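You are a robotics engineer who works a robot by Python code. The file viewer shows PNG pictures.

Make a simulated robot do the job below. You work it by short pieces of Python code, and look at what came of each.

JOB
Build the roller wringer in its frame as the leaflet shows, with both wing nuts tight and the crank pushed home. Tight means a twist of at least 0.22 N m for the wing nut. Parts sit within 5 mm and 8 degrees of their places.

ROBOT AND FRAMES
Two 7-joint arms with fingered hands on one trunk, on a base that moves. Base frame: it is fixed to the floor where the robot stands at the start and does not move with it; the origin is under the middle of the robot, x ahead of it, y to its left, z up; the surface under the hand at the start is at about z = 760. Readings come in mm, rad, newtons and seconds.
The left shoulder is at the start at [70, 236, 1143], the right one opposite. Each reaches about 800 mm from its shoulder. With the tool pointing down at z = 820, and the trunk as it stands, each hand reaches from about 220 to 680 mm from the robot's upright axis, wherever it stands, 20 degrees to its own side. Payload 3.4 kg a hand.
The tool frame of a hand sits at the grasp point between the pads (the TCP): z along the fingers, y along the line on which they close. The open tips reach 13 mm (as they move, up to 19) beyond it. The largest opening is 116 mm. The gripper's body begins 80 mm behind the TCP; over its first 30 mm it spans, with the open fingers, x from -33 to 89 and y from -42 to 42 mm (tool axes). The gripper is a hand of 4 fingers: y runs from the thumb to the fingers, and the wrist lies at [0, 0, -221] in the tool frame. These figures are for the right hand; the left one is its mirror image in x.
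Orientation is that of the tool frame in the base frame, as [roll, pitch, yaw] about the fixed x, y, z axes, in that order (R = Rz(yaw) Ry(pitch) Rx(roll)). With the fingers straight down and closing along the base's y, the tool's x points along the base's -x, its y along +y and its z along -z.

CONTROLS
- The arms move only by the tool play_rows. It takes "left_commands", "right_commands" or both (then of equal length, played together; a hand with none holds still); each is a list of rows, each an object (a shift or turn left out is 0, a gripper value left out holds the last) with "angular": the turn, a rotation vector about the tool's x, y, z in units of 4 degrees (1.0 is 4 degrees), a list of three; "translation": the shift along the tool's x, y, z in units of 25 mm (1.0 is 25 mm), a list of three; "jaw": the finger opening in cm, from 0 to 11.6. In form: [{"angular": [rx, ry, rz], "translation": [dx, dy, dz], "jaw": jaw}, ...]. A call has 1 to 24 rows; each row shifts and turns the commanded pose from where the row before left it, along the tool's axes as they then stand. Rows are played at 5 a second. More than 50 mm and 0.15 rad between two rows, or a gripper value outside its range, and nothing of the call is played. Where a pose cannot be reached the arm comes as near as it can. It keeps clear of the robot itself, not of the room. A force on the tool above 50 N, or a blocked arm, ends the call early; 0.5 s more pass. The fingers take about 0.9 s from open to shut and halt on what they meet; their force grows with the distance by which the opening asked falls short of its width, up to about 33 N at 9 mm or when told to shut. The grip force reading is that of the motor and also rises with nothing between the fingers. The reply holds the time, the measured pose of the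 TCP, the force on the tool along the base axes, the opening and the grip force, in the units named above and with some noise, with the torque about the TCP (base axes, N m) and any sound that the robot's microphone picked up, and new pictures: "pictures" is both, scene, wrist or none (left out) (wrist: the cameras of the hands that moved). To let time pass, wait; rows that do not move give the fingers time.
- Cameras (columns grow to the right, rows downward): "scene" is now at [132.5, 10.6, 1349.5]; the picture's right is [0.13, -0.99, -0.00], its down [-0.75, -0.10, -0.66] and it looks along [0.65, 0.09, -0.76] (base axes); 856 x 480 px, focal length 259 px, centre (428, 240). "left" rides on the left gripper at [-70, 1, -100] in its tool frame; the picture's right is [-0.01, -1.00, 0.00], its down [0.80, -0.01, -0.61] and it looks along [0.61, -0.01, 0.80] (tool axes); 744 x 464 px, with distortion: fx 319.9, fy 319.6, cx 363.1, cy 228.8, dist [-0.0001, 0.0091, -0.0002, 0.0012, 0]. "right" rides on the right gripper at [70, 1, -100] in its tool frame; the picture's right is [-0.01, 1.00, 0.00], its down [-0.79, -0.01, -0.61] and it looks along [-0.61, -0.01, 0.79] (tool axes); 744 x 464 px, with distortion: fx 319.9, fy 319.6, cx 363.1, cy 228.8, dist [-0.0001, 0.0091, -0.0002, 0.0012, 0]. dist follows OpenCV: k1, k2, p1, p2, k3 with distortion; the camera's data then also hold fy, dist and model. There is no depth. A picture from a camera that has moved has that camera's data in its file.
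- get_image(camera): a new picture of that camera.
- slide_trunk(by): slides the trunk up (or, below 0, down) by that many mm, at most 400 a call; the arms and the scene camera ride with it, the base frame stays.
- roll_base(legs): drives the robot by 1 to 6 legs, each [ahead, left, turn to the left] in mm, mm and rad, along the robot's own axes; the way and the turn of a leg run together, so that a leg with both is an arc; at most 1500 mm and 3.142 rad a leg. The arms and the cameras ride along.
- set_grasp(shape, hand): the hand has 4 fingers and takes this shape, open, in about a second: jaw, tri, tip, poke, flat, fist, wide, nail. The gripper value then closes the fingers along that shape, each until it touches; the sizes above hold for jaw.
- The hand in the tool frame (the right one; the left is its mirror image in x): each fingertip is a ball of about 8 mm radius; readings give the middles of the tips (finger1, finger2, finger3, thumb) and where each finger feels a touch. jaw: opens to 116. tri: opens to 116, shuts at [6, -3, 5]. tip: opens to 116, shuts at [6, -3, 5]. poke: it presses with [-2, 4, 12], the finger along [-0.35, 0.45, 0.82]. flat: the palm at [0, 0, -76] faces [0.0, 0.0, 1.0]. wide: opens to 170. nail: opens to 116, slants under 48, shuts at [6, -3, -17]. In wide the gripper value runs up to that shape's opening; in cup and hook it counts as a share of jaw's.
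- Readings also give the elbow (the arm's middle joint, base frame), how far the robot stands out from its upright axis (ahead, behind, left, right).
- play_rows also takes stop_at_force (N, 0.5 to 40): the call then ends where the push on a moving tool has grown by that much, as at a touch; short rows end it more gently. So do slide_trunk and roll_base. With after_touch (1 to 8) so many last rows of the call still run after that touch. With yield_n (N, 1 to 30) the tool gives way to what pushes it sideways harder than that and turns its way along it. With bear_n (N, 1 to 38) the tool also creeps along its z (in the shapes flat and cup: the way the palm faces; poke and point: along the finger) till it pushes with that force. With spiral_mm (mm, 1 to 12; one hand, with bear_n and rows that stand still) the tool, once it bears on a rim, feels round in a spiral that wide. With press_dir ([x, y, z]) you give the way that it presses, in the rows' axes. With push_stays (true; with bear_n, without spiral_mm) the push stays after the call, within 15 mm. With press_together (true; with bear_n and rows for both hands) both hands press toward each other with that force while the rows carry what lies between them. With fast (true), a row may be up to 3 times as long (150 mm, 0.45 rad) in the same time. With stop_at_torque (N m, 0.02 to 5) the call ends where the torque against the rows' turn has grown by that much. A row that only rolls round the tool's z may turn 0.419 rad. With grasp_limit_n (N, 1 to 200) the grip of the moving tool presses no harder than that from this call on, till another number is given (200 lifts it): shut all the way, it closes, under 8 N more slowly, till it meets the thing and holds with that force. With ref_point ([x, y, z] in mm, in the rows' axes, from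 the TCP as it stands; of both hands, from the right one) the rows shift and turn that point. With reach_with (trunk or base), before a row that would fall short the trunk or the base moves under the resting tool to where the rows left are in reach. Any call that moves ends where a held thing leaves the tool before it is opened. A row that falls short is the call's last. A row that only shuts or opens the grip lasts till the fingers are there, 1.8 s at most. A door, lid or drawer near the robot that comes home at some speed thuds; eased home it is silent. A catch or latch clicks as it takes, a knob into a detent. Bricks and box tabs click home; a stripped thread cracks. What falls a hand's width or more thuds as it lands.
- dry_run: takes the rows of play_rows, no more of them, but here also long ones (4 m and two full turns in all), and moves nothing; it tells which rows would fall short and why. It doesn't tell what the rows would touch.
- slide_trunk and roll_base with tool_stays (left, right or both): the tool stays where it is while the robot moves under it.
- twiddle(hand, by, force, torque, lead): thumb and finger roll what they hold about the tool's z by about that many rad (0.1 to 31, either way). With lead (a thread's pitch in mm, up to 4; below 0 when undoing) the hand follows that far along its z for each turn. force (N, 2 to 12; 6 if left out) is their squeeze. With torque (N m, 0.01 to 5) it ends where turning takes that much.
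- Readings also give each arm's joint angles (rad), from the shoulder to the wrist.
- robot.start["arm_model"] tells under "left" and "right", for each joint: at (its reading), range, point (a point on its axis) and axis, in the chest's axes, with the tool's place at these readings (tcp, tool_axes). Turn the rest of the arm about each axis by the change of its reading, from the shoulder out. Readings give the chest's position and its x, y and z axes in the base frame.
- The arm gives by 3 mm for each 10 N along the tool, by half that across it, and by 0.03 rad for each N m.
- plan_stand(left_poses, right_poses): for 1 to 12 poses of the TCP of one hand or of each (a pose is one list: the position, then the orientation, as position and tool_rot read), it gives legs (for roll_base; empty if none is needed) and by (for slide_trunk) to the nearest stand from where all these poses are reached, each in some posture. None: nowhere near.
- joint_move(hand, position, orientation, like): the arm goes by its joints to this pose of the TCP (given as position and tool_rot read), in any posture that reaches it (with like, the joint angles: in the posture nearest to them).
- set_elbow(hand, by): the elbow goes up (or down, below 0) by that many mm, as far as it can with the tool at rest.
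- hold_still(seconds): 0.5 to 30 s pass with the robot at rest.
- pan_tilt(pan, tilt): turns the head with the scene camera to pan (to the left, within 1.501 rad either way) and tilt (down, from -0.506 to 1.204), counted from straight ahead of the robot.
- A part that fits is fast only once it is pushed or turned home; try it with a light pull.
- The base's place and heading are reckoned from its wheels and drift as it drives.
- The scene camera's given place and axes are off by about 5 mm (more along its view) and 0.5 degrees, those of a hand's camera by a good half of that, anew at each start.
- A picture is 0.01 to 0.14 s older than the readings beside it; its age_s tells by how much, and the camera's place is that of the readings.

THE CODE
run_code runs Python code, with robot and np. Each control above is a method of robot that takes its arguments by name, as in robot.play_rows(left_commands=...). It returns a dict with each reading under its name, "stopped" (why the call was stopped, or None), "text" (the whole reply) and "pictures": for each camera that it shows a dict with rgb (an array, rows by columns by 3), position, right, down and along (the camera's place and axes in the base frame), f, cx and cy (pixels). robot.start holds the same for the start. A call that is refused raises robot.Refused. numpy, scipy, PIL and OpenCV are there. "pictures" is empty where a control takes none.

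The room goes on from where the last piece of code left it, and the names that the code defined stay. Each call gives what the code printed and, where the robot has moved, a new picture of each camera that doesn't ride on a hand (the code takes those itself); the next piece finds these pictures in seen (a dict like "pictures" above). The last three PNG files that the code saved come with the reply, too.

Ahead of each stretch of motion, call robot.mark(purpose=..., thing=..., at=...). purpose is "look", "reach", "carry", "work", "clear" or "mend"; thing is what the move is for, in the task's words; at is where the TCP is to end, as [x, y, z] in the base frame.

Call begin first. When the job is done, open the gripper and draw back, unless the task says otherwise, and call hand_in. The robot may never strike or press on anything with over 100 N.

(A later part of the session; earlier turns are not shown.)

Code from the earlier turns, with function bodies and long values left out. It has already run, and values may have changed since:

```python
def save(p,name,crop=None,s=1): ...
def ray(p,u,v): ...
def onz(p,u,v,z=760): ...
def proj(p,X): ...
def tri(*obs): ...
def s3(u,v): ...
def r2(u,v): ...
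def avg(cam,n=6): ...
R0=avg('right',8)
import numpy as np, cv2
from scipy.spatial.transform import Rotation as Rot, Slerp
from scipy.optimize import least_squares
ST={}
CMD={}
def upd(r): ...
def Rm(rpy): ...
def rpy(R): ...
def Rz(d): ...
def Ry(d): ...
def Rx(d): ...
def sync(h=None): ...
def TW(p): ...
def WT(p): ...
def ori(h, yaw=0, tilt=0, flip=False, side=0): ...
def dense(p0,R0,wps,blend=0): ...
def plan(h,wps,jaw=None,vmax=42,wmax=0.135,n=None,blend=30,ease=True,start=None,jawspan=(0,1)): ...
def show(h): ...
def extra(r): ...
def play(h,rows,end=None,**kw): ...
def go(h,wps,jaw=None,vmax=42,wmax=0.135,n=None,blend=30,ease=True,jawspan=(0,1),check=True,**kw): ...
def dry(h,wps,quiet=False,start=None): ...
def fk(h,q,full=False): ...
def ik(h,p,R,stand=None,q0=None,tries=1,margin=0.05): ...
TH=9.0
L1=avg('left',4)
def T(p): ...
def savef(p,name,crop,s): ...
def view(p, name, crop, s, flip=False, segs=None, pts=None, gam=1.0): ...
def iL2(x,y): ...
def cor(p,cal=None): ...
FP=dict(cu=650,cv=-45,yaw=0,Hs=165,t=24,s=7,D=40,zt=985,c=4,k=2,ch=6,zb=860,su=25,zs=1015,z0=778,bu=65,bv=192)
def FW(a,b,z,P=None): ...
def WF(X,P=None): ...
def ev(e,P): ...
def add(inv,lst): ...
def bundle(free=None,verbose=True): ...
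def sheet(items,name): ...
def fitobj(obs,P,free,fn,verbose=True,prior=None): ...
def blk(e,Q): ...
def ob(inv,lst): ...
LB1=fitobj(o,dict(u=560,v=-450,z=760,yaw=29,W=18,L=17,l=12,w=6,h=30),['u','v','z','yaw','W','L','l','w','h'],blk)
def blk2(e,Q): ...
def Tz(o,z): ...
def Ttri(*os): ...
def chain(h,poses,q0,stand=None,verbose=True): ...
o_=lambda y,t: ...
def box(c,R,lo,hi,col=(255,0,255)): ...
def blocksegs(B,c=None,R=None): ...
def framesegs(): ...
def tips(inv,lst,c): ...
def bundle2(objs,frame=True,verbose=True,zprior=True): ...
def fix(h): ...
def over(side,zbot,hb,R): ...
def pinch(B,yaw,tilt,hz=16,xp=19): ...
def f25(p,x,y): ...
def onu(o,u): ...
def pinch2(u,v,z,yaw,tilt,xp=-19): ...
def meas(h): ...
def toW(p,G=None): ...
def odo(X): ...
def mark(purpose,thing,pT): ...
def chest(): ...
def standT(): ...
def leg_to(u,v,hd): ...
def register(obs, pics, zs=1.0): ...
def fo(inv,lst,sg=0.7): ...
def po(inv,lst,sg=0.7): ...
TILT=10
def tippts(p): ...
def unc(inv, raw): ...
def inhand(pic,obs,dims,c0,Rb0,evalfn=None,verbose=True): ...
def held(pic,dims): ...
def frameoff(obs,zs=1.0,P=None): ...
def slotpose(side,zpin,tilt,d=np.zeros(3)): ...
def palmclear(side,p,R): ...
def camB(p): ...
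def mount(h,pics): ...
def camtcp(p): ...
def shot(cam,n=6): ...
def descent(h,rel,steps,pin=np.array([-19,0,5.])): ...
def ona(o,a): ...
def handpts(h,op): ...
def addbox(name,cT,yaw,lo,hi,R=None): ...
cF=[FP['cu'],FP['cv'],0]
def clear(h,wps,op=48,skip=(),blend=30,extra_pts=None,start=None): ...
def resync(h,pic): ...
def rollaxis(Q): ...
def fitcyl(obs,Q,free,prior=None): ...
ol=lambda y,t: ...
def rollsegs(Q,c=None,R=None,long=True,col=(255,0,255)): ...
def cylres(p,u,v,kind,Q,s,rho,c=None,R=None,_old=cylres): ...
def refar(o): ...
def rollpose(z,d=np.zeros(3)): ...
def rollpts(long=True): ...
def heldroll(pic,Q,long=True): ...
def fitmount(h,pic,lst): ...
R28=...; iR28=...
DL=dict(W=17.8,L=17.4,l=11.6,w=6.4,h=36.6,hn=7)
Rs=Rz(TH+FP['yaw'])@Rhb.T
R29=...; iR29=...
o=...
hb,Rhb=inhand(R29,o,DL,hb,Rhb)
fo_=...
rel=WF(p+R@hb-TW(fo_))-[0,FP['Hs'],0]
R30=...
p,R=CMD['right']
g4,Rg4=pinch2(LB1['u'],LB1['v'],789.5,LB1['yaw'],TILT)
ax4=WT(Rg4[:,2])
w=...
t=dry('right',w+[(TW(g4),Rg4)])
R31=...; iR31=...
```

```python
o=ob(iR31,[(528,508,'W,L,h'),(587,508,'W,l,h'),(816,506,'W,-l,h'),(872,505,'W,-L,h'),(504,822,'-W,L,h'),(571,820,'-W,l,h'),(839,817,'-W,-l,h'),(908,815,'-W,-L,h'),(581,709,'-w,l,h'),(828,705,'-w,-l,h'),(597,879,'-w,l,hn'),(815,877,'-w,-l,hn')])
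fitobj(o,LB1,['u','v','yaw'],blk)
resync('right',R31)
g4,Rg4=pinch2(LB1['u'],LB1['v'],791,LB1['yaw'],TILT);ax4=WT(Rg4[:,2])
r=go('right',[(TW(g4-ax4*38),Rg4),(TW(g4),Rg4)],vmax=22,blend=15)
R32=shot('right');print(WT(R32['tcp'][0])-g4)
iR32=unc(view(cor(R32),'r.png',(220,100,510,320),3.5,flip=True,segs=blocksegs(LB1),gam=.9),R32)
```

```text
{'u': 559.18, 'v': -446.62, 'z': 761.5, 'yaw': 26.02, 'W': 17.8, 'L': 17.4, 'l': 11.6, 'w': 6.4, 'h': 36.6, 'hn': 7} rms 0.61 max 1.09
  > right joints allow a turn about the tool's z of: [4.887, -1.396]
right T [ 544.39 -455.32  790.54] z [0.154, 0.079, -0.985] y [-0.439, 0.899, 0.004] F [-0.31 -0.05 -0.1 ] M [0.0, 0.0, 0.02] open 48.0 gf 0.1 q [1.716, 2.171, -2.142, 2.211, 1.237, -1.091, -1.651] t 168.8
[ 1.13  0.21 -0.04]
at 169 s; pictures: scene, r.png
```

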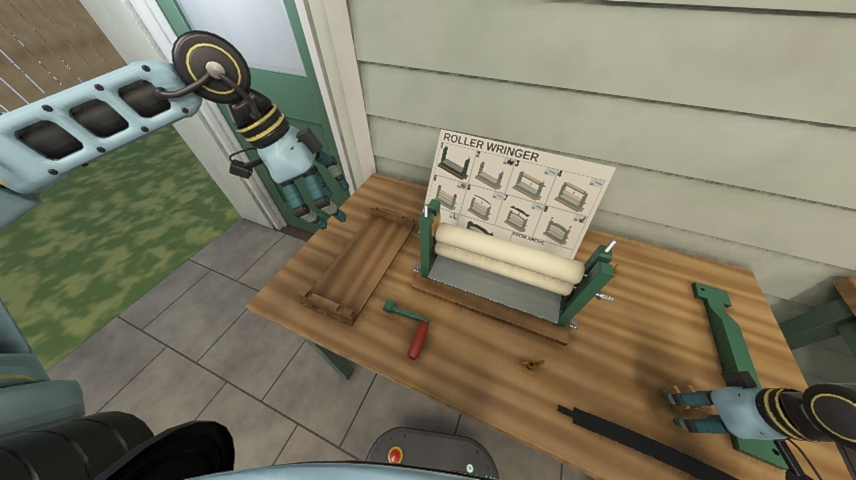

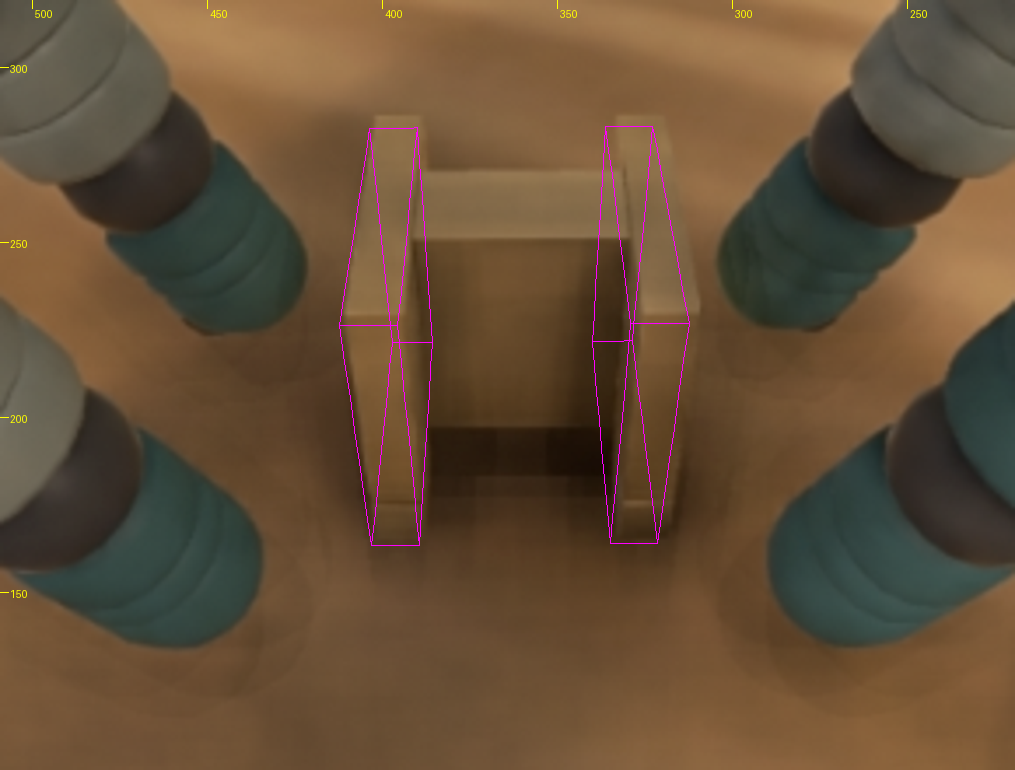

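```python
p,R=CMD['right']
r=play('right',[{'translation':[0,-0.03,0],'jaw':2.7},{},{},{}],(p-R[:,1]*.75,R),grasp_limit_n=20)
hb=np.array([-14.3,0.5,32.]);Rhb=o_(0,TILT).T@Rz(TH);Rs=Rz(TH+FP['yaw'])@Rhb.T;p,R=CMD['right'];tg=over(-1,1036,hb,Rs)
w=[(p+[0,0,70],R),(TW([590,-380,1010]),o_(12,10)),(tg+TW([-8,-55,6]),Rs),(tg,Rs),(over(-1,1014,hb,Rs),Rs)]
t=dry('right',w+[(over(-1,940,hb,Rs),Rs)]);c=clear('right',w,op=27,blend=22)
if 'right_touch' in r['text'] and 'every' in t:
    mark('carry','second upper bearing block to the right slot',WT(over(-1,942,hb,Rs)))
    r=go('right',w,blend=22,vmax=32)
    R33=shot('right')
    iR33=view(R33,'a.png',(240,60,490,320),5.5,flip=True,gam=.8)
```

```text
> right_touch: [-, [-19.1, 18.1, 5.5], [-18.1, -17.5, 4.7], -]
  > right joints allow a turn about the tool's z of: [4.887, -1.396]
right T [ 545.73 -455.84  791.44] z [0.155, 0.077, -0.985] y [-0.438, 0.899, 0.002] F [-0.29 -0.56  0.5 ] M [0.02, -0.0, 0.01] open 26.7 gf 0.0 q [1.716, 2.169, -2.14, 2.21, 1.241, -1.091, -1.653] t 171.0
14 every row is in reach
right fingertips at the last pose, as now bent (base frame): [[644.0, -94.0, 958.0], [680.0, -86.0, 965.0], [687.0, -133.0, 965.0], [650.0, -136.0, 958.0]]
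clear {'postR': 37.2, 'studR': 24.9, 'table': 15.4, 'bar': 13.8, 'spring': 20.3}
  > right_touch: [-, [-18.9, 18.1, 4.5], [-18.7, -17.4, 4.6], -]
  > right joints allow a turn about the tool's z of: [3.316, -2.618]
right T [ 636.71 -214.35 1042.14] z [0.174, -0.007, -0.985] y [0.008, 1.0, -0.006] F [-0.04  0.41 -0.5 ] M [0.03, 0.02, 0.01] open 27.2 gf 0.1 q [1.876, 1.166, -1.499, 2.136, 1.691, -1.749, -0.33] t 174.8
at 175 s; pictures: scene, a.png
```

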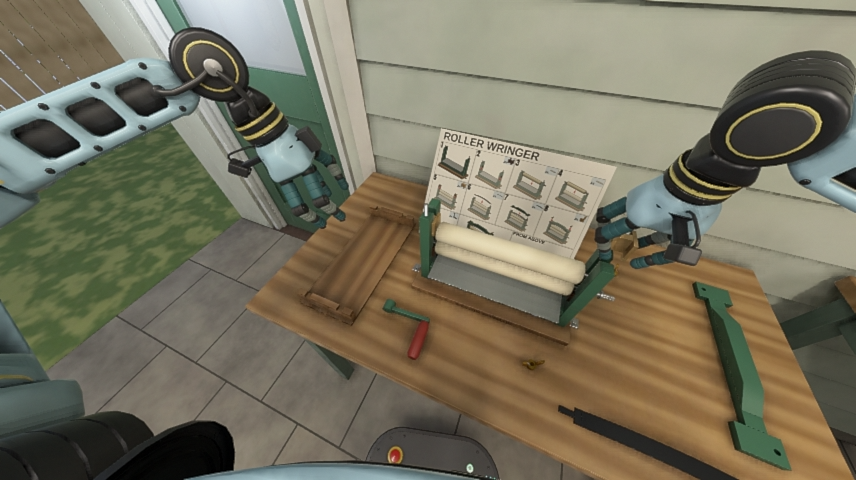

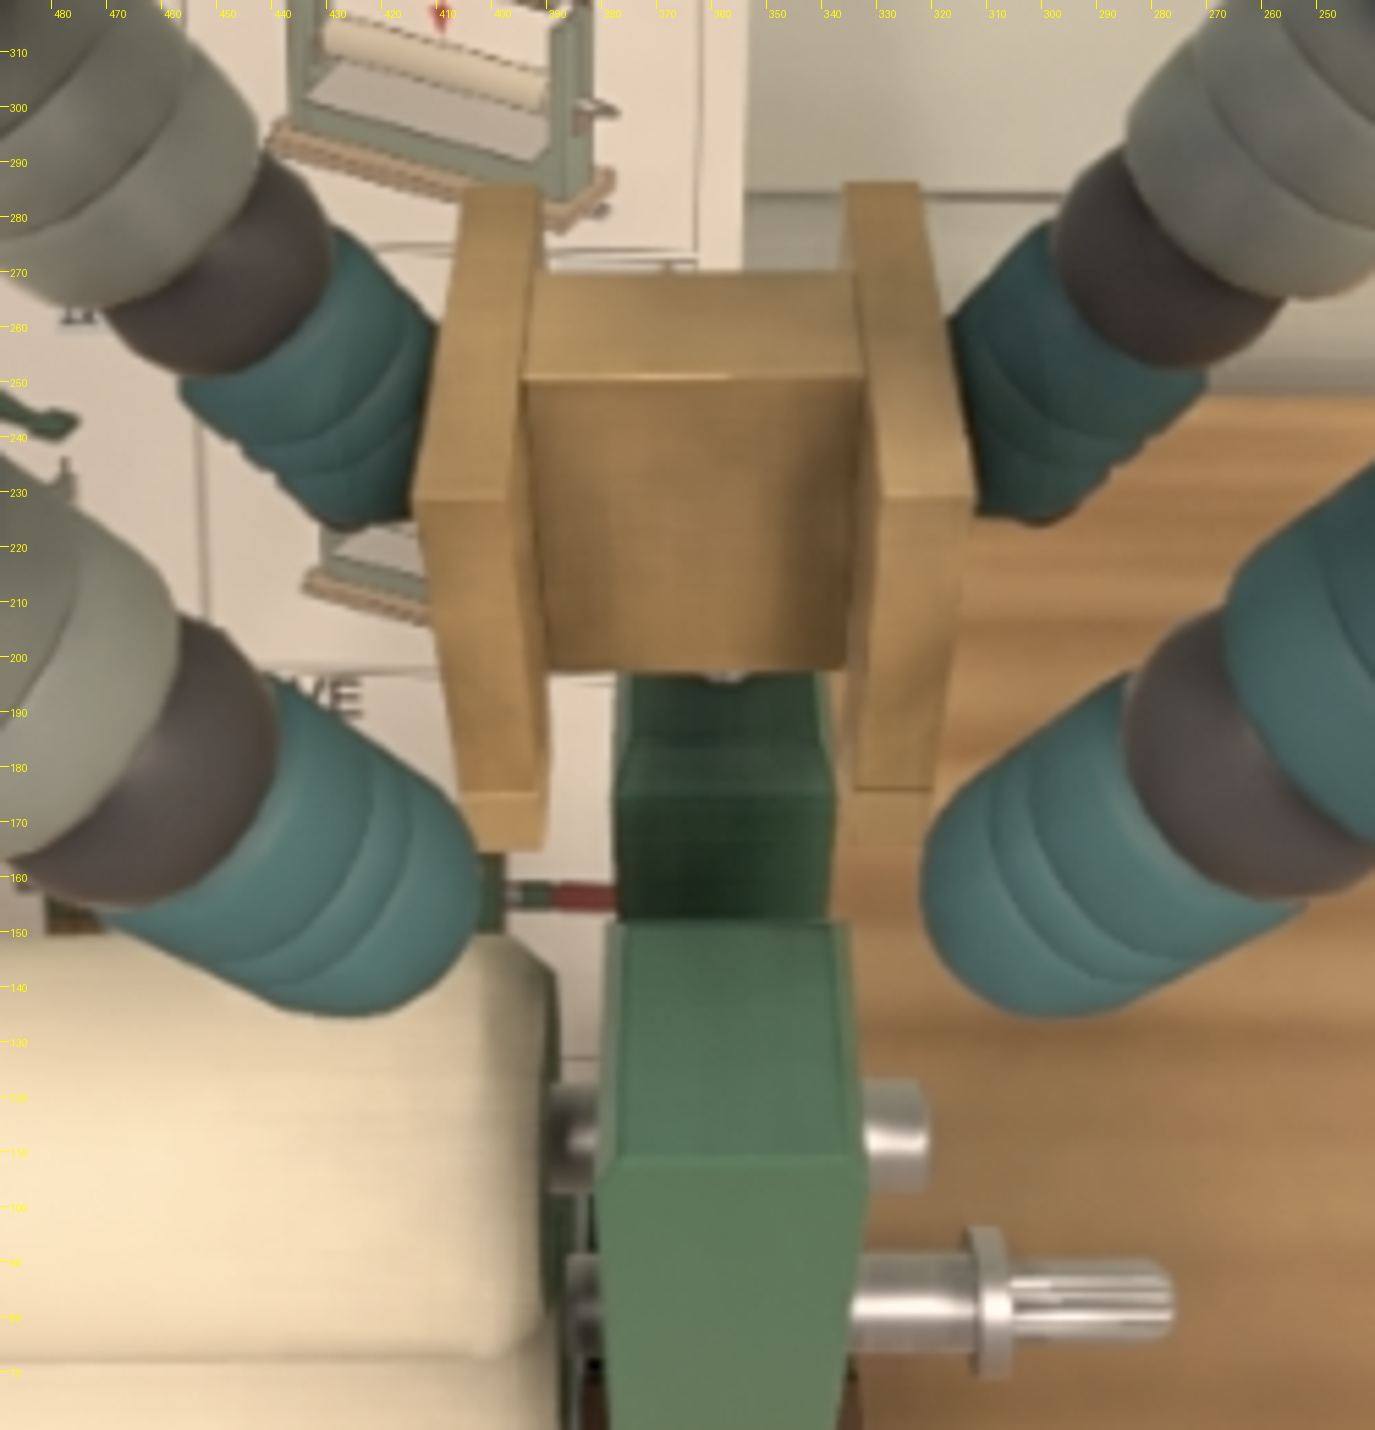

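```python
o=ob(iR33,[(463,185,'W,L,h'),(537,184,'W,l,h'),(846,183,'W,-l,h'),(917,182,'W,-L,h'),(412,499,'-W,L,h'),(505,499,'-W,l,h'),(884,497,'-W,-l,h'),(976,497,'-W,-L,h'),(468,851,'-W,L,0'),(543,851,'-W,l,0'),(524,377,'-w,l,h'),(863,377,'-w,-l,h'),(549,671,'-w,l,hn'),(845,670,'-w,-l,hn')])
hb,Rhb=inhand(R33,o,DL,hb,Rhb)
fo_=frameoff(ob(iR33,[(618,1157,'-D,Ri-k,zt'),(848,1156,'-D,Ro+k,zt'),(596,1190,'-D,Ri,zc'),(870,1188,'-D,Ro,zc'),(608,925,'-s,Ri,zc'),(848,923,'-s,Ro,zc'),(612,795,'s,Ri,zc'),(836,794,'s,Ro,zc')]))
p,R=R33['tcp'];rel=WF(p+R@hb-TW(fo_))-[0,-FP['Hs'],0];print('block rel. slot',rel,'block rot',np.degrees(Rot.from_matrix(Rz(-TH-FP['yaw'])@R@Rhb).as_rotvec()))
if np.abs(rel[:2]).max()<5:
    W_=descent('right',rel*[.7,1,1],[(1003,0),(940,0)])
    r=go('right',W_,vmax=6,blend=4,stop_at_force=4)
    R34=shot('right')
    p,R=R34['tcp'];print(WF(p+R@hb))
    view(R34,'a.png',(240,100,490,360),4,flip=True,gam=.8)
iSp=sheet([(R0,(190,95,425,155),8,dict(gam=.6))],'b.png')
iSp2=sheet([(L1,(505,120,735,170),8,dict(gam=.6))],'c.png')
```

```text
in hand [-12.26   0.45  30.38  -0.11  -0.34  -0.22] rms 0.43795252974965987
frame seen off by [-2.97 -3.05  3.54] rms 0.5410278126354998
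block rel. slot [   1.12    2.83 1012.61] block rot [-0.37 -0.47 -0.11]
  > right_touch: [-, [-18.3, 18.0, 4.2], [-19.2, -18.2, 5.5], -]
  > right joints allow a turn about the tool's z of: [3.316, -2.618]
right T [ 636.68 -218.4   970.44] z [0.174, -0.006, -0.985] y [0.007, 1.0, -0.005] F [ 0.13 -0.43  0.5 ] M [0.04, -0.02, -0.01] open 26.9 gf 0.1 q [1.796, 1.223, -1.644, 2.217, 1.545, -1.585, -0.314] t 178.4
[  -2.26 -165.81  944.51]
at 178 s; pictures: scene, a.png, b.png, c.png
```

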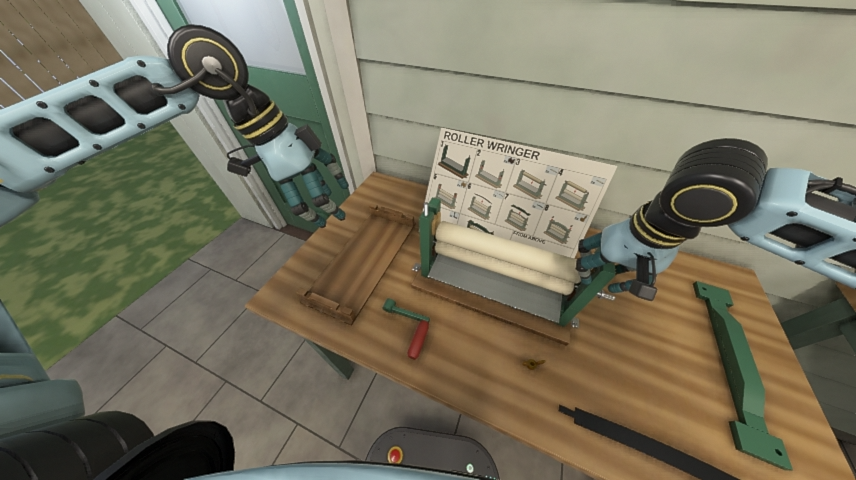

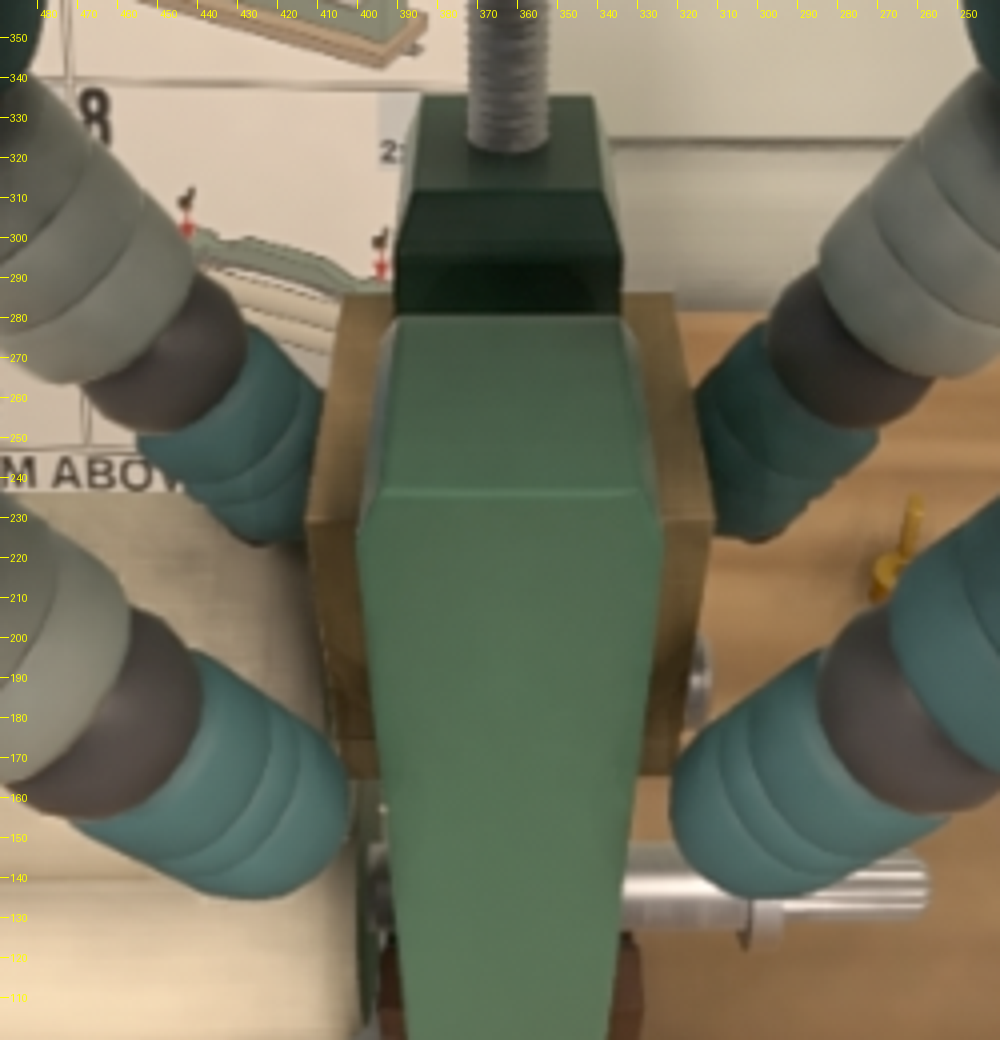

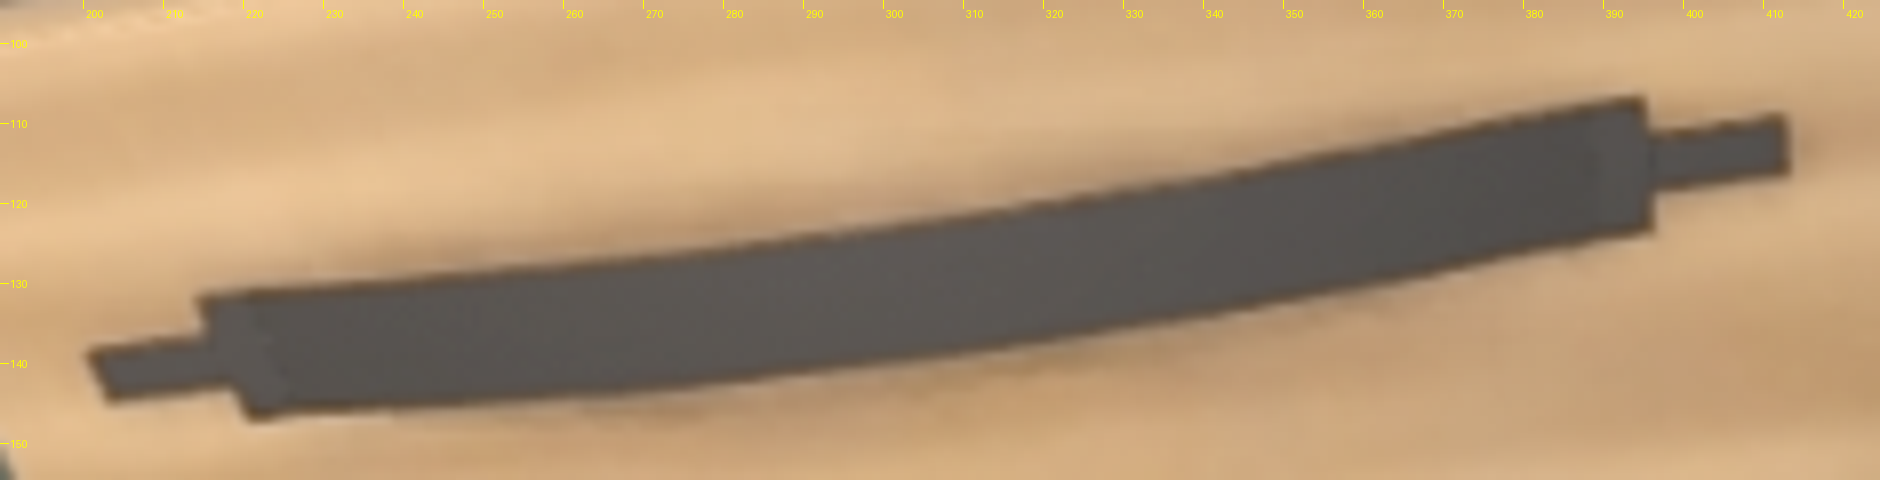

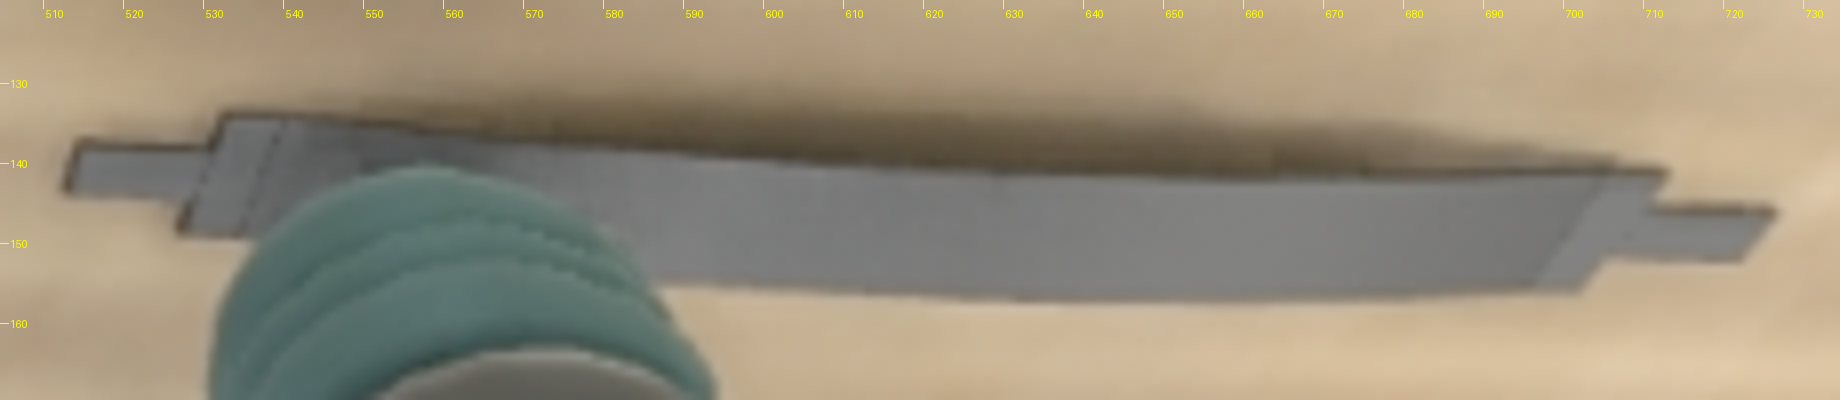

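```python
SP=dict(u=462,v=-405,z=761,yaw=0,Le=182,Ls=152,Wb=15,wt=6,th=3,H=18,La=143)
def sprl(a,b,Q,top=True): return np.array([a,b,(Q['th'] if top else 0)+Q['H']*max(0,1-(b/Q['La'])**2)])
def sprw(a,b,Q,top=True): return TW(np.array([Q['u'],Q['v'],Q['z']])+Rz(Q['yaw'])@sprl(a,b,Q,top))
def curve_res(pc,X,u,v):
    q=proj(pc,X);d=np.linalg.norm(q-[u,v],axis=1);i=min(max(d.argmin(),1),len(q)-2);t=q[i+1]-q[i-1];t/=np.linalg.norm(t);e=np.array([u,v])-q[i];return t[0]*e[1]-t[1]*e[0]
def fitspr(pts,edges,Q,free,prior=None,W=None):
    def f(x):
        P=dict(Q);P.update(zip(free,x));r=[];w=W or sprw
        for p,u,v,e in pts: r+=list(proj(cor(p),w(*eval(e,{},P),P))[0]-[u,v])
        for p,u,v,(sa,top) in edges: r.append(curve_res(cor(p),[w(sa*P['Wb'],b,P,top) for b in np.linspace(-150,150,151)],u,v))
        for k,(m,sg) in (prior or {}).items(): r.append((P[k]-m)/sg*.5)
        return np.array(r)
    s=least_squares(f,[Q[k] for k in free],loss='soft_l1');Q.update(zip(free,[float(x) for x in s.x]));print({k:round(v,2) for k,v in Q.items()},np.round(s.fun,1).tolist());return Q
pts=ob(iSp2,[(80,145,'wt,Le'),(67,193,'-wt,Le'),(226,118,'Wb,Ls'),(182,235,'-Wb,Ls'),(1668,175,'Wb,-Ls'),(1582,291,'-Wb,-Ls'),(1777,213,'wt,-Le'),(1742,261,'-wt,-Le')])
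edges=ob(iSp2,[(1100,181,(1,1)),(800,166,(1,1)),(1400,181,(1,1)),(1060,301,(-1,1)),(800,291,(-1,1)),(1350,300,(-1,1))])
fitspr(pts,edges,SP,['u','v','yaw','Le','Ls','Wb','wt','H'])
pts0=ob(iSp,[(86,355,'-wt,-Le'),(108,404,'wt,-Le'),(196,298,'-Wb,-Ls'),(250,421,'Wb,-Ls'),(1643,97,'-Wb,Ls'),(1655,231,'Wb,Ls'),(1785,116,'-wt,Le'),(1791,174,'wt,Le')])
edges0=ob(iSp,[(900,352,(1,1)),(600,391,(1,1)),(1250,304,(1,1)),(900,223,(-1,0)),(600,261,(-1,0)),(1250,168,(-1,0))])
fitspr(pts0,edges0,dict(SP),['u','v','yaw','Le','Ls','Wb','wt','H'])
S12=shot('scene');view(cor(S12),'a.png',(540,380,800,480),6,pts=[sprw(a*SP['Wb'],b,SP) for a in(-1,1) for b in np.linspace(-SP['Ls'],SP['Ls'],11)]+[sprw(a*SP['wt'],SP['Le'],SP) for a in(-1,1)])
```

```text
{'u': 455.33, 'v': -411.78, 'z': 761, 'yaw': -1.78, 'Le': 179.35, 'Ls': 151.35, 'Wb': 13.04, 'wt': 5.15, 'th': 3, 'H': 16.29, 'La': 143} [0.2, 0.2, -0.2, 0.1, 0.1, -0.2, -0.1, -0.1, 0.3, -0.1, -0.3, -0.0, 0.2, 0.2, -0.2, -0.1, 0.0, 0.2, 0.2, -0.1, -0.1, -0.1]
{'u': 450.45, 'v': -410.72, 'z': 761, 'yaw': -1.98, 'Le': 180.17, 'Ls': 151.94, 'Wb': 13.22, 'wt': 5.67, 'th': 3, 'H': 14.56, 'La': 143} [-0.1, -0.2, 0.1, -0.0, 0.2, 0.4, -0.2, -0.1, 0.1, 0.2, -0.2, -0.3, 0.3, 0.1, -0.2, -0.1, -0.6, -0.0, 0.1, 0.2, 0.3, 0.2]
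at 178 s; pictures: a.png
```

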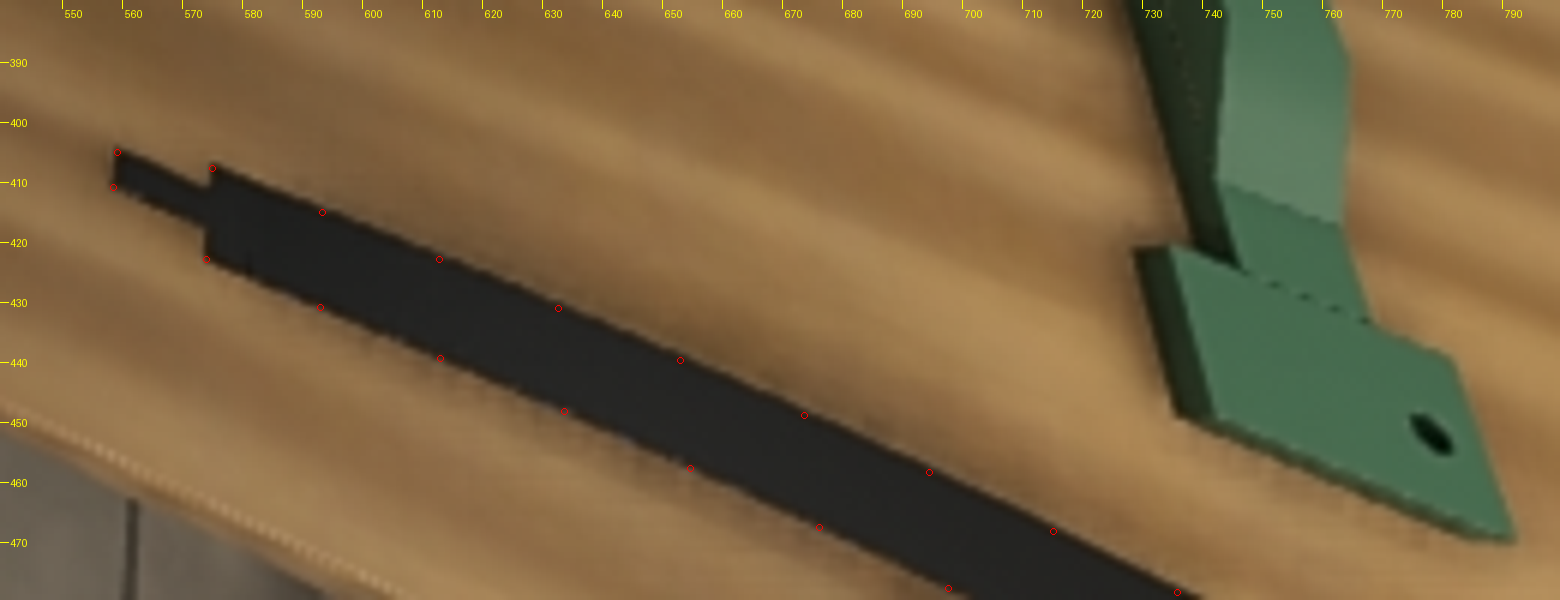

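```python
SP.update(H=15.6,Le=179.8,Ls=151.6,Wb=13.1,wt=5.4)
resync('right',R34);p,R=CMD['right']
bs=-32.
def sprgrip(Q,b):
    slope=np.degrees(np.arctan(-2*Q['H']*b/Q['La']**2))
    R=Rz(TH+Q['yaw'])@Rx(slope)@Rz(-TH)@o_(-90,0)
    c=sprw(0,b,Q)-np.array([0,0,Q['th']/2+0.3])
    return WT(c-R@np.array([0,0,4.5])),R
g5,Rg5=sprgrip(SP,bs);print(g5,WT(Rg5[:,2]))
addbox('spring',[455,-412,760],-1.8,(-13,-180,0),(13,180,20))
w=[(p+[0,0,80],R),(TW([640,-370,1030]),o_(-30,5)),(TW([560,-470,910]),o_(-75,0)),(TW(g5+[18,-8,50]),Rg5),(TW(g5+[0,0,26]),Rg5)]
t=dry('right',w+[(TW(g5),Rg5)]);c=clear('right',w,op=48,blend=22)
if 'every' in t:
    mark('clear','second upper bearing block',WT(p+[0,0,80]))
    r=upd(robot.play_rows(right_commands=[{'jaw':4.8}]))
    mark('reach','leaf spring',g5)
    r=go('right',w,blend=22,jaw=4.2,jawspan=(.4,.8))
    R35=shot('right');S13=shot('scene')
    iR35=unc(view(cor(R35),'r.png',(240,0,490,440),3.5,flip=True,gam=.6,pts=[sprw(a*SP['Wb'],b,SP) for a in(-1,1) for b in np.linspace(-SP['Ls'],SP['Ls'],21)]+[sprw(a*SP['wt'],-SP['Le'],SP) for a in(-1,1)]),R35)
    view(S13,'a.png',(545,235,630,310),10,gam=.8)
```

```text
[ 454.33 -443.99  781.51] [ 0.    0.05 -1.  ]
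18 every row is in reach
right fingertips at the last pose, as now bent (base frame): [[539.0, -345.0, 772.0], [545.0, -382.0, 770.0], [500.0, -388.0, 770.0], [498.0, -350.0, 772.0]]
clear {'postR': 10.6, 'studR': 19.3, 'table': 34.3, 'rollers': 3.6, 'spring': 20.7}
  > right joints allow a turn about the tool's z of: [2.618, -3.491]
right T [ 455.21 -443.7   805.44] z [0.002, 0.051, -0.999] y [1.0, -0.031, 0.001] F [-0.43 -0.13 -0.3 ] M [0.02, -0.0, -0.02] open 43.3 gf 0.1 q [1.545, 2.363, -2.03, 2.433, 1.257, -1.23, 0.401] t 183.9
at 184 s; pictures: scene, r.png, a.png
```

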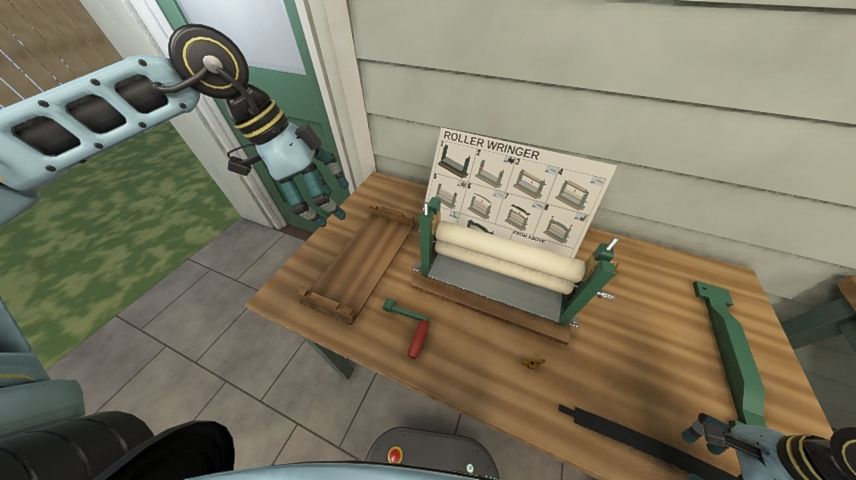

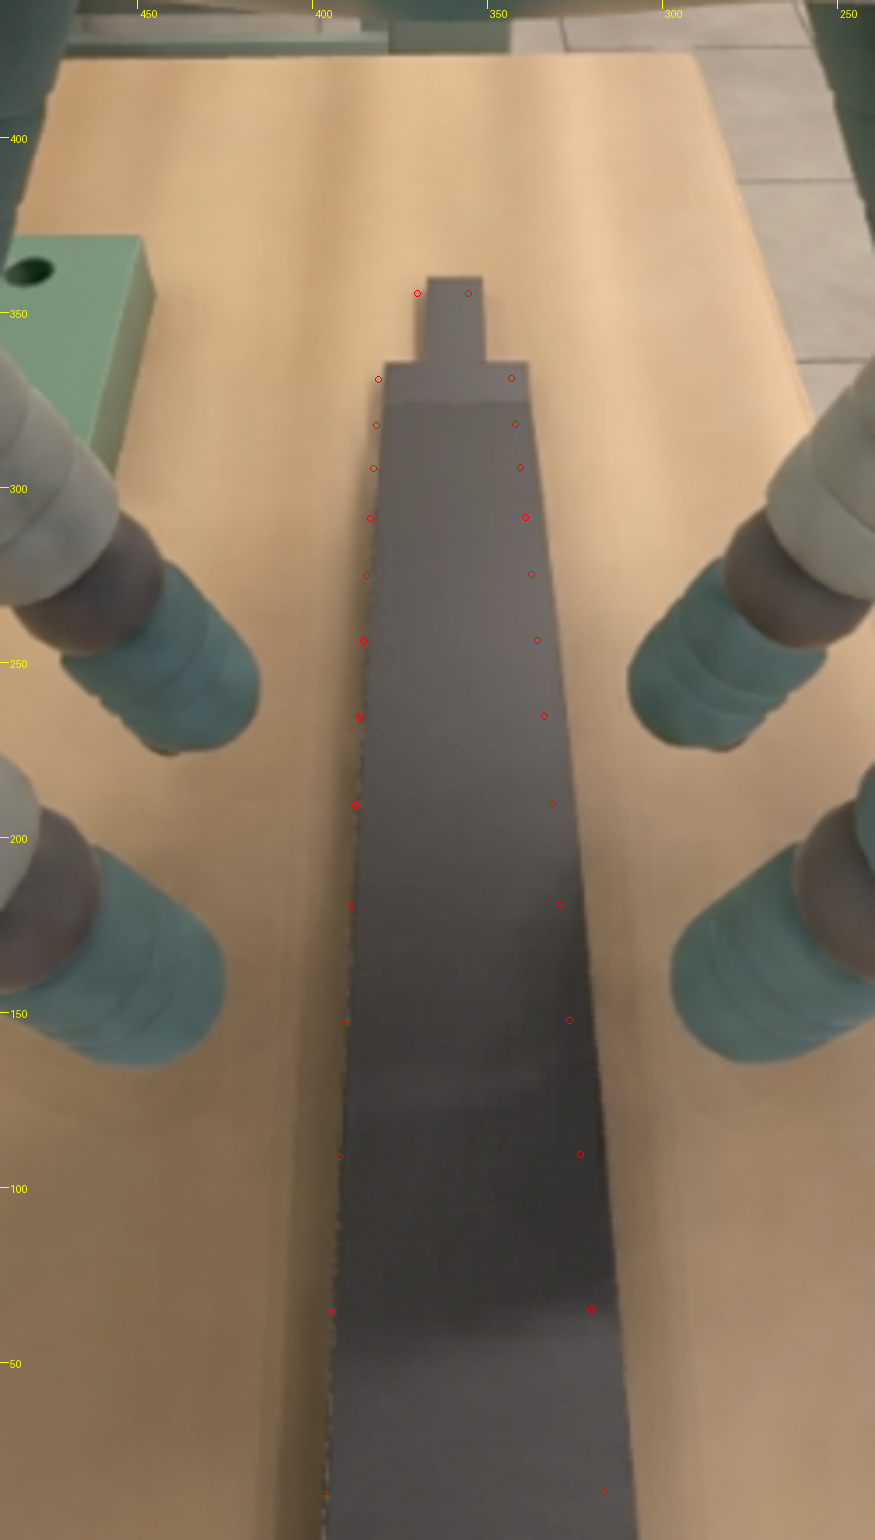

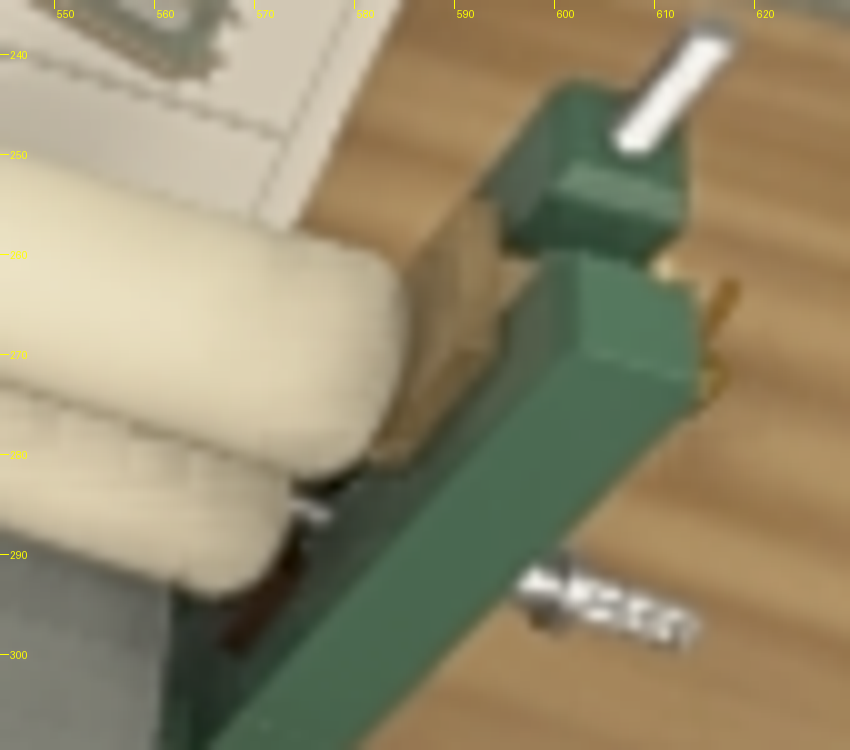

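```python
p35=ob(iR35,[(427,277,'wt,-Le'),(482,277,'-wt,-Le'),(385,363,'Wb,-Ls'),(528,362,'-Wb,-Ls'),(425,362,'wt,-Ls'),(487,362,'-wt,-Ls'),(383,403,'Wb,-La'),(531,402,'-Wb,-La')])
e35=ob(iR35,[(376,500,(1,1)),(366,660,(1,1)),(355,850,(1,1)),(343,1100,(1,1)),(333,1300,(1,1)),(323,1520,(1,1)),(543,500,(-1,1)),(561,660,(-1,1)),(579,850,(-1,1)),(601,1100,(-1,1)),(618,1300,(-1,1)),(637,1520,(-1,1))])
for Wb in(13.2,13.6,14.0):
    Q=fitspr(p35,e35,dict(SP,Wb=Wb),['u','v','z','yaw','H','wt','La','Le'])
    print('  top at grip',sprw(0,bs,Q)[2])
print('joint');Q=fitspr(p35+pts,e35+edges,dict(SP),['u','v','z','yaw','H','wt','La','Le','Ls','Wb']);print('  top at grip',sprw(0,bs,Q)[2])
print(WT(R35['tcp'][0]),ST['chest position'])
```

```text
{'u': 454.53, 'v': -402.36, 'z': 772.05, 'yaw': -2.1, 'Le': 178.17, 'Ls': 151.6, 'Wb': 13.2, 'wt': 5.58, 'th': 3, 'H': 15.79, 'La': 140.27} [0.2, -0.0, -0.3, 0.0, 0.2, 0.2, 0.1, -0.0, -0.2, -0.1, 0.2, -0.1, 0.0, 0.1, 0.1, -0.1, -0.0, -0.0, 0.1, -0.1, 0.1, -0.0, 0.0, -0.1, 0.1, 0.2, 0.1, -0.3]
  top at grip 790.0157219635178
{'u': 454.24, 'v': -407.6, 'z': 768.09, 'yaw': -2.1, 'Le': 178.98, 'Ls': 151.6, 'Wb': 13.6, 'wt': 5.75, 'th': 3, 'H': 16.25, 'La': 139.93} [0.2, -0.0, -0.2, 0.0, 0.2, 0.2, 0.1, -0.0, -0.2, -0.1, 0.2, -0.1, 0.1, 0.1, 0.1, -0.1, -0.1, -0.1, 0.1, -0.1, 0.1, 0.0, 0.1, -0.0, 0.2, 0.2, 0.1, -0.4]
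  top at grip 786.4965288712887
{'u': 453.95, 'v': -412.77, 'z': 764.2, 'yaw': -2.1, 'Le': 179.77, 'Ls': 151.6, 'Wb': 14.0, 'wt': 5.92, 'th': 3, 'H': 16.68, 'La': 139.6} [0.2, -0.0, -0.2, 0.0, 0.2, 0.2, 0.1, -0.0, -0.2, -0.1, 0.2, -0.1, 0.1, 0.1, 0.1, -0.1, -0.1, -0.1, 0.0, -0.1, 0.1, 0.1, 0.1, 0.1, 0.2, 0.2, 0.0, -0.5]
  top at grip 782.9980105027879
joint
{'u': 453.83, 'v': -413.97, 'z': 761.46, 'yaw': -2.1, 'Le': 181.62, 'Ls': 153.7, 'Wb': 14.43, 'wt': 5.95, 'th': 3, 'H': 14.97, 'La': 141.78} [0.1, -0.9, -0.2, -0.9, 0.4, -0.1, -0.2, -0.3, -0.4, -0.4, 0.3, -0.4, 0.3, 0.1, -0.2, -0.1, 0.4, 0.1, -0.4, 0.8, 0.4, -0.6, -0.5, 1.1, 3.0, 0.6, 1.1, 2.1, 2.4, 1.3, 1.3, 1.9, -0.2, -0.1, 0.1, 0.0, 0.2, 0.2, 0.2, -0.1, -0.0, -0.1, -0.3, -0.8, -0.1, -0.1, 0.4, 1.4, 1.2, 1.6]
  top at grip 778.6672890983881
[ 455.54 -440.96  807.31] [181.0, -49.4, 1137.5]
at 184 s; pictures: none, as the robot has not moved
```

```python
SP.update(u=453.95,v=-413,z=762.7,yaw=-2.1,Le=180,Ls=151.8,Wb=14,wt=5.9,th=4,H=16.7,La=140)
resync('right',R35);g5,Rg5=sprgrip(SP,bs);g5[2]-=0.4;print(g5)
r=go('right',[(TW(g5),Rg5)],vmax=12)
r=upd(robot.play_rows(right_commands=[{'jaw':2.1},{},{}],grasp_limit_n=18));extra(r);show('right');print(ST['right_fingertips'])
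R36=shot('right');print(WT(R36['tcp'][0])-g5)
iR36=unc(view(cor(R36),'r.png',(240,0,490,440),3.5,flip=True,gam=.6,pts=[sprw(a*SP['Wb'],b,SP) for a in(-1,1) for b in np.linspace(-SP['Ls'],SP['Ls'],21)]+[sprw(a*SP['wt'],-SP['Le'],SP) for a in(-1,1)]),R36)
```

```text
[ 452.77 -445.22  784.32]
  > right joints allow a turn about the tool's z of: [2.618, -3.491]
right T [ 453.43 -446.66  780.94] z [0.002, 0.05, -0.999] y [0.999, -0.039, 0.0] F [-0.11 -0.08 -0.5 ] M [0.0, 0.03, 0.02] open 43.3 gf 0.1 q [1.487, 2.304, -2.098, 2.381, 1.21, -1.112, 0.433] t 185.1
  > right_touch: [[19.3, 14.3, 4.5], [-19.2, 14.3, 4.6], [-18.7, -13.7, 5.0], [18.5, -14.1, 3.8]]
  > right joints allow a turn about the tool's z of: [2.618, -3.491]
right T [ 453.61 -446.79  780.74] z [0.001, 0.048, -0.999] y [0.999, -0.039, -0.001] F [-0.4   0.06 -0.2 ] M [-0.05, -0.0, 0.0] open 26.4 gf 17.6 q [1.487, 2.304, -2.098, 2.381, 1.208, -1.112, 0.433] t 186.6
[[19.0, 18.9, 3.6], [-19.1, 18.7, 4.8], [-19.1, -19.6, 3.7], [18.6, -19.2, 2.9]]
[-1.13  0.25 -1.4 ]
at 187 s; pictures: scene, r.png
```

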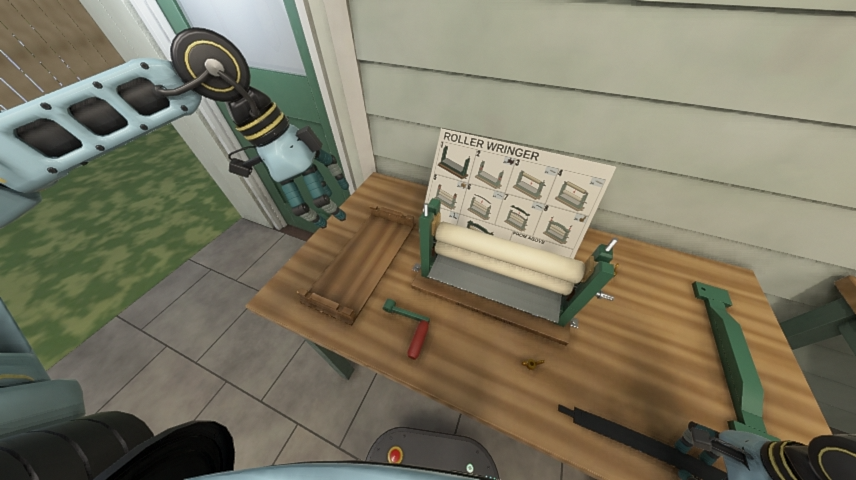

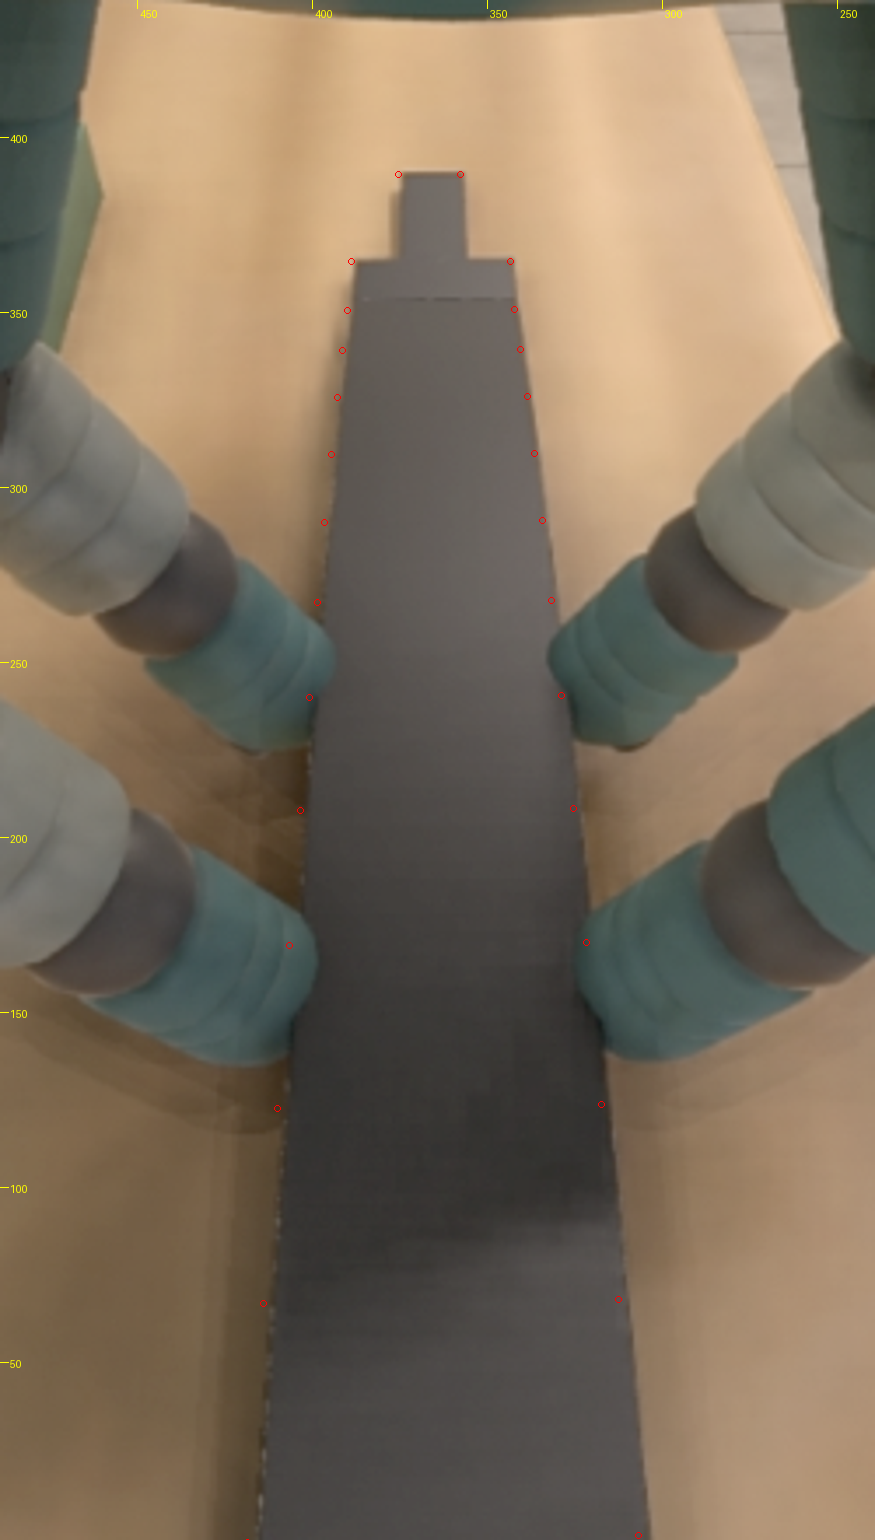

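```python
resync('right',R36);p,R=CMD['right']
mark('carry','leaf spring',[655,-83,995])
r=go('right',[(p+TW([0,0,12]),R),(p+TW([22,-5,40]),R)],vmax=9,blend=8)
R37=shot('right');print(ST['right_fingertips'])
iR37=view(R37,'r.png',(240,0,490,440),3.5,flip=True,gam=.6)
```

```text
> right_touch: [[18.5, 14.2, 4.2], [-18.5, 14.1, 3.6], [-19.2, -12.9, 4.3], [19.1, -13.9, 3.1]]
  > right joints allow a turn about the tool's z of: [2.618, -3.316]
right T [ 474.96 -454.61  821.54] z [-0.003, 0.054, -0.999] y [0.999, -0.04, -0.006] F [ 0.36 -0.26 -2.5 ] M [-0.05, -0.0, 0.02] open 26.4 gf 18.2 q [1.491, 2.299, -1.92, 2.377, 1.358, -1.234, 0.398] t 188.6
[[19.0, 18.9, 3.6], [-19.1, 18.7, 4.8], [-19.1, -19.6, 3.7], [18.6, -19.2, 2.9]]
at 189 s; pictures: scene, r.png
```

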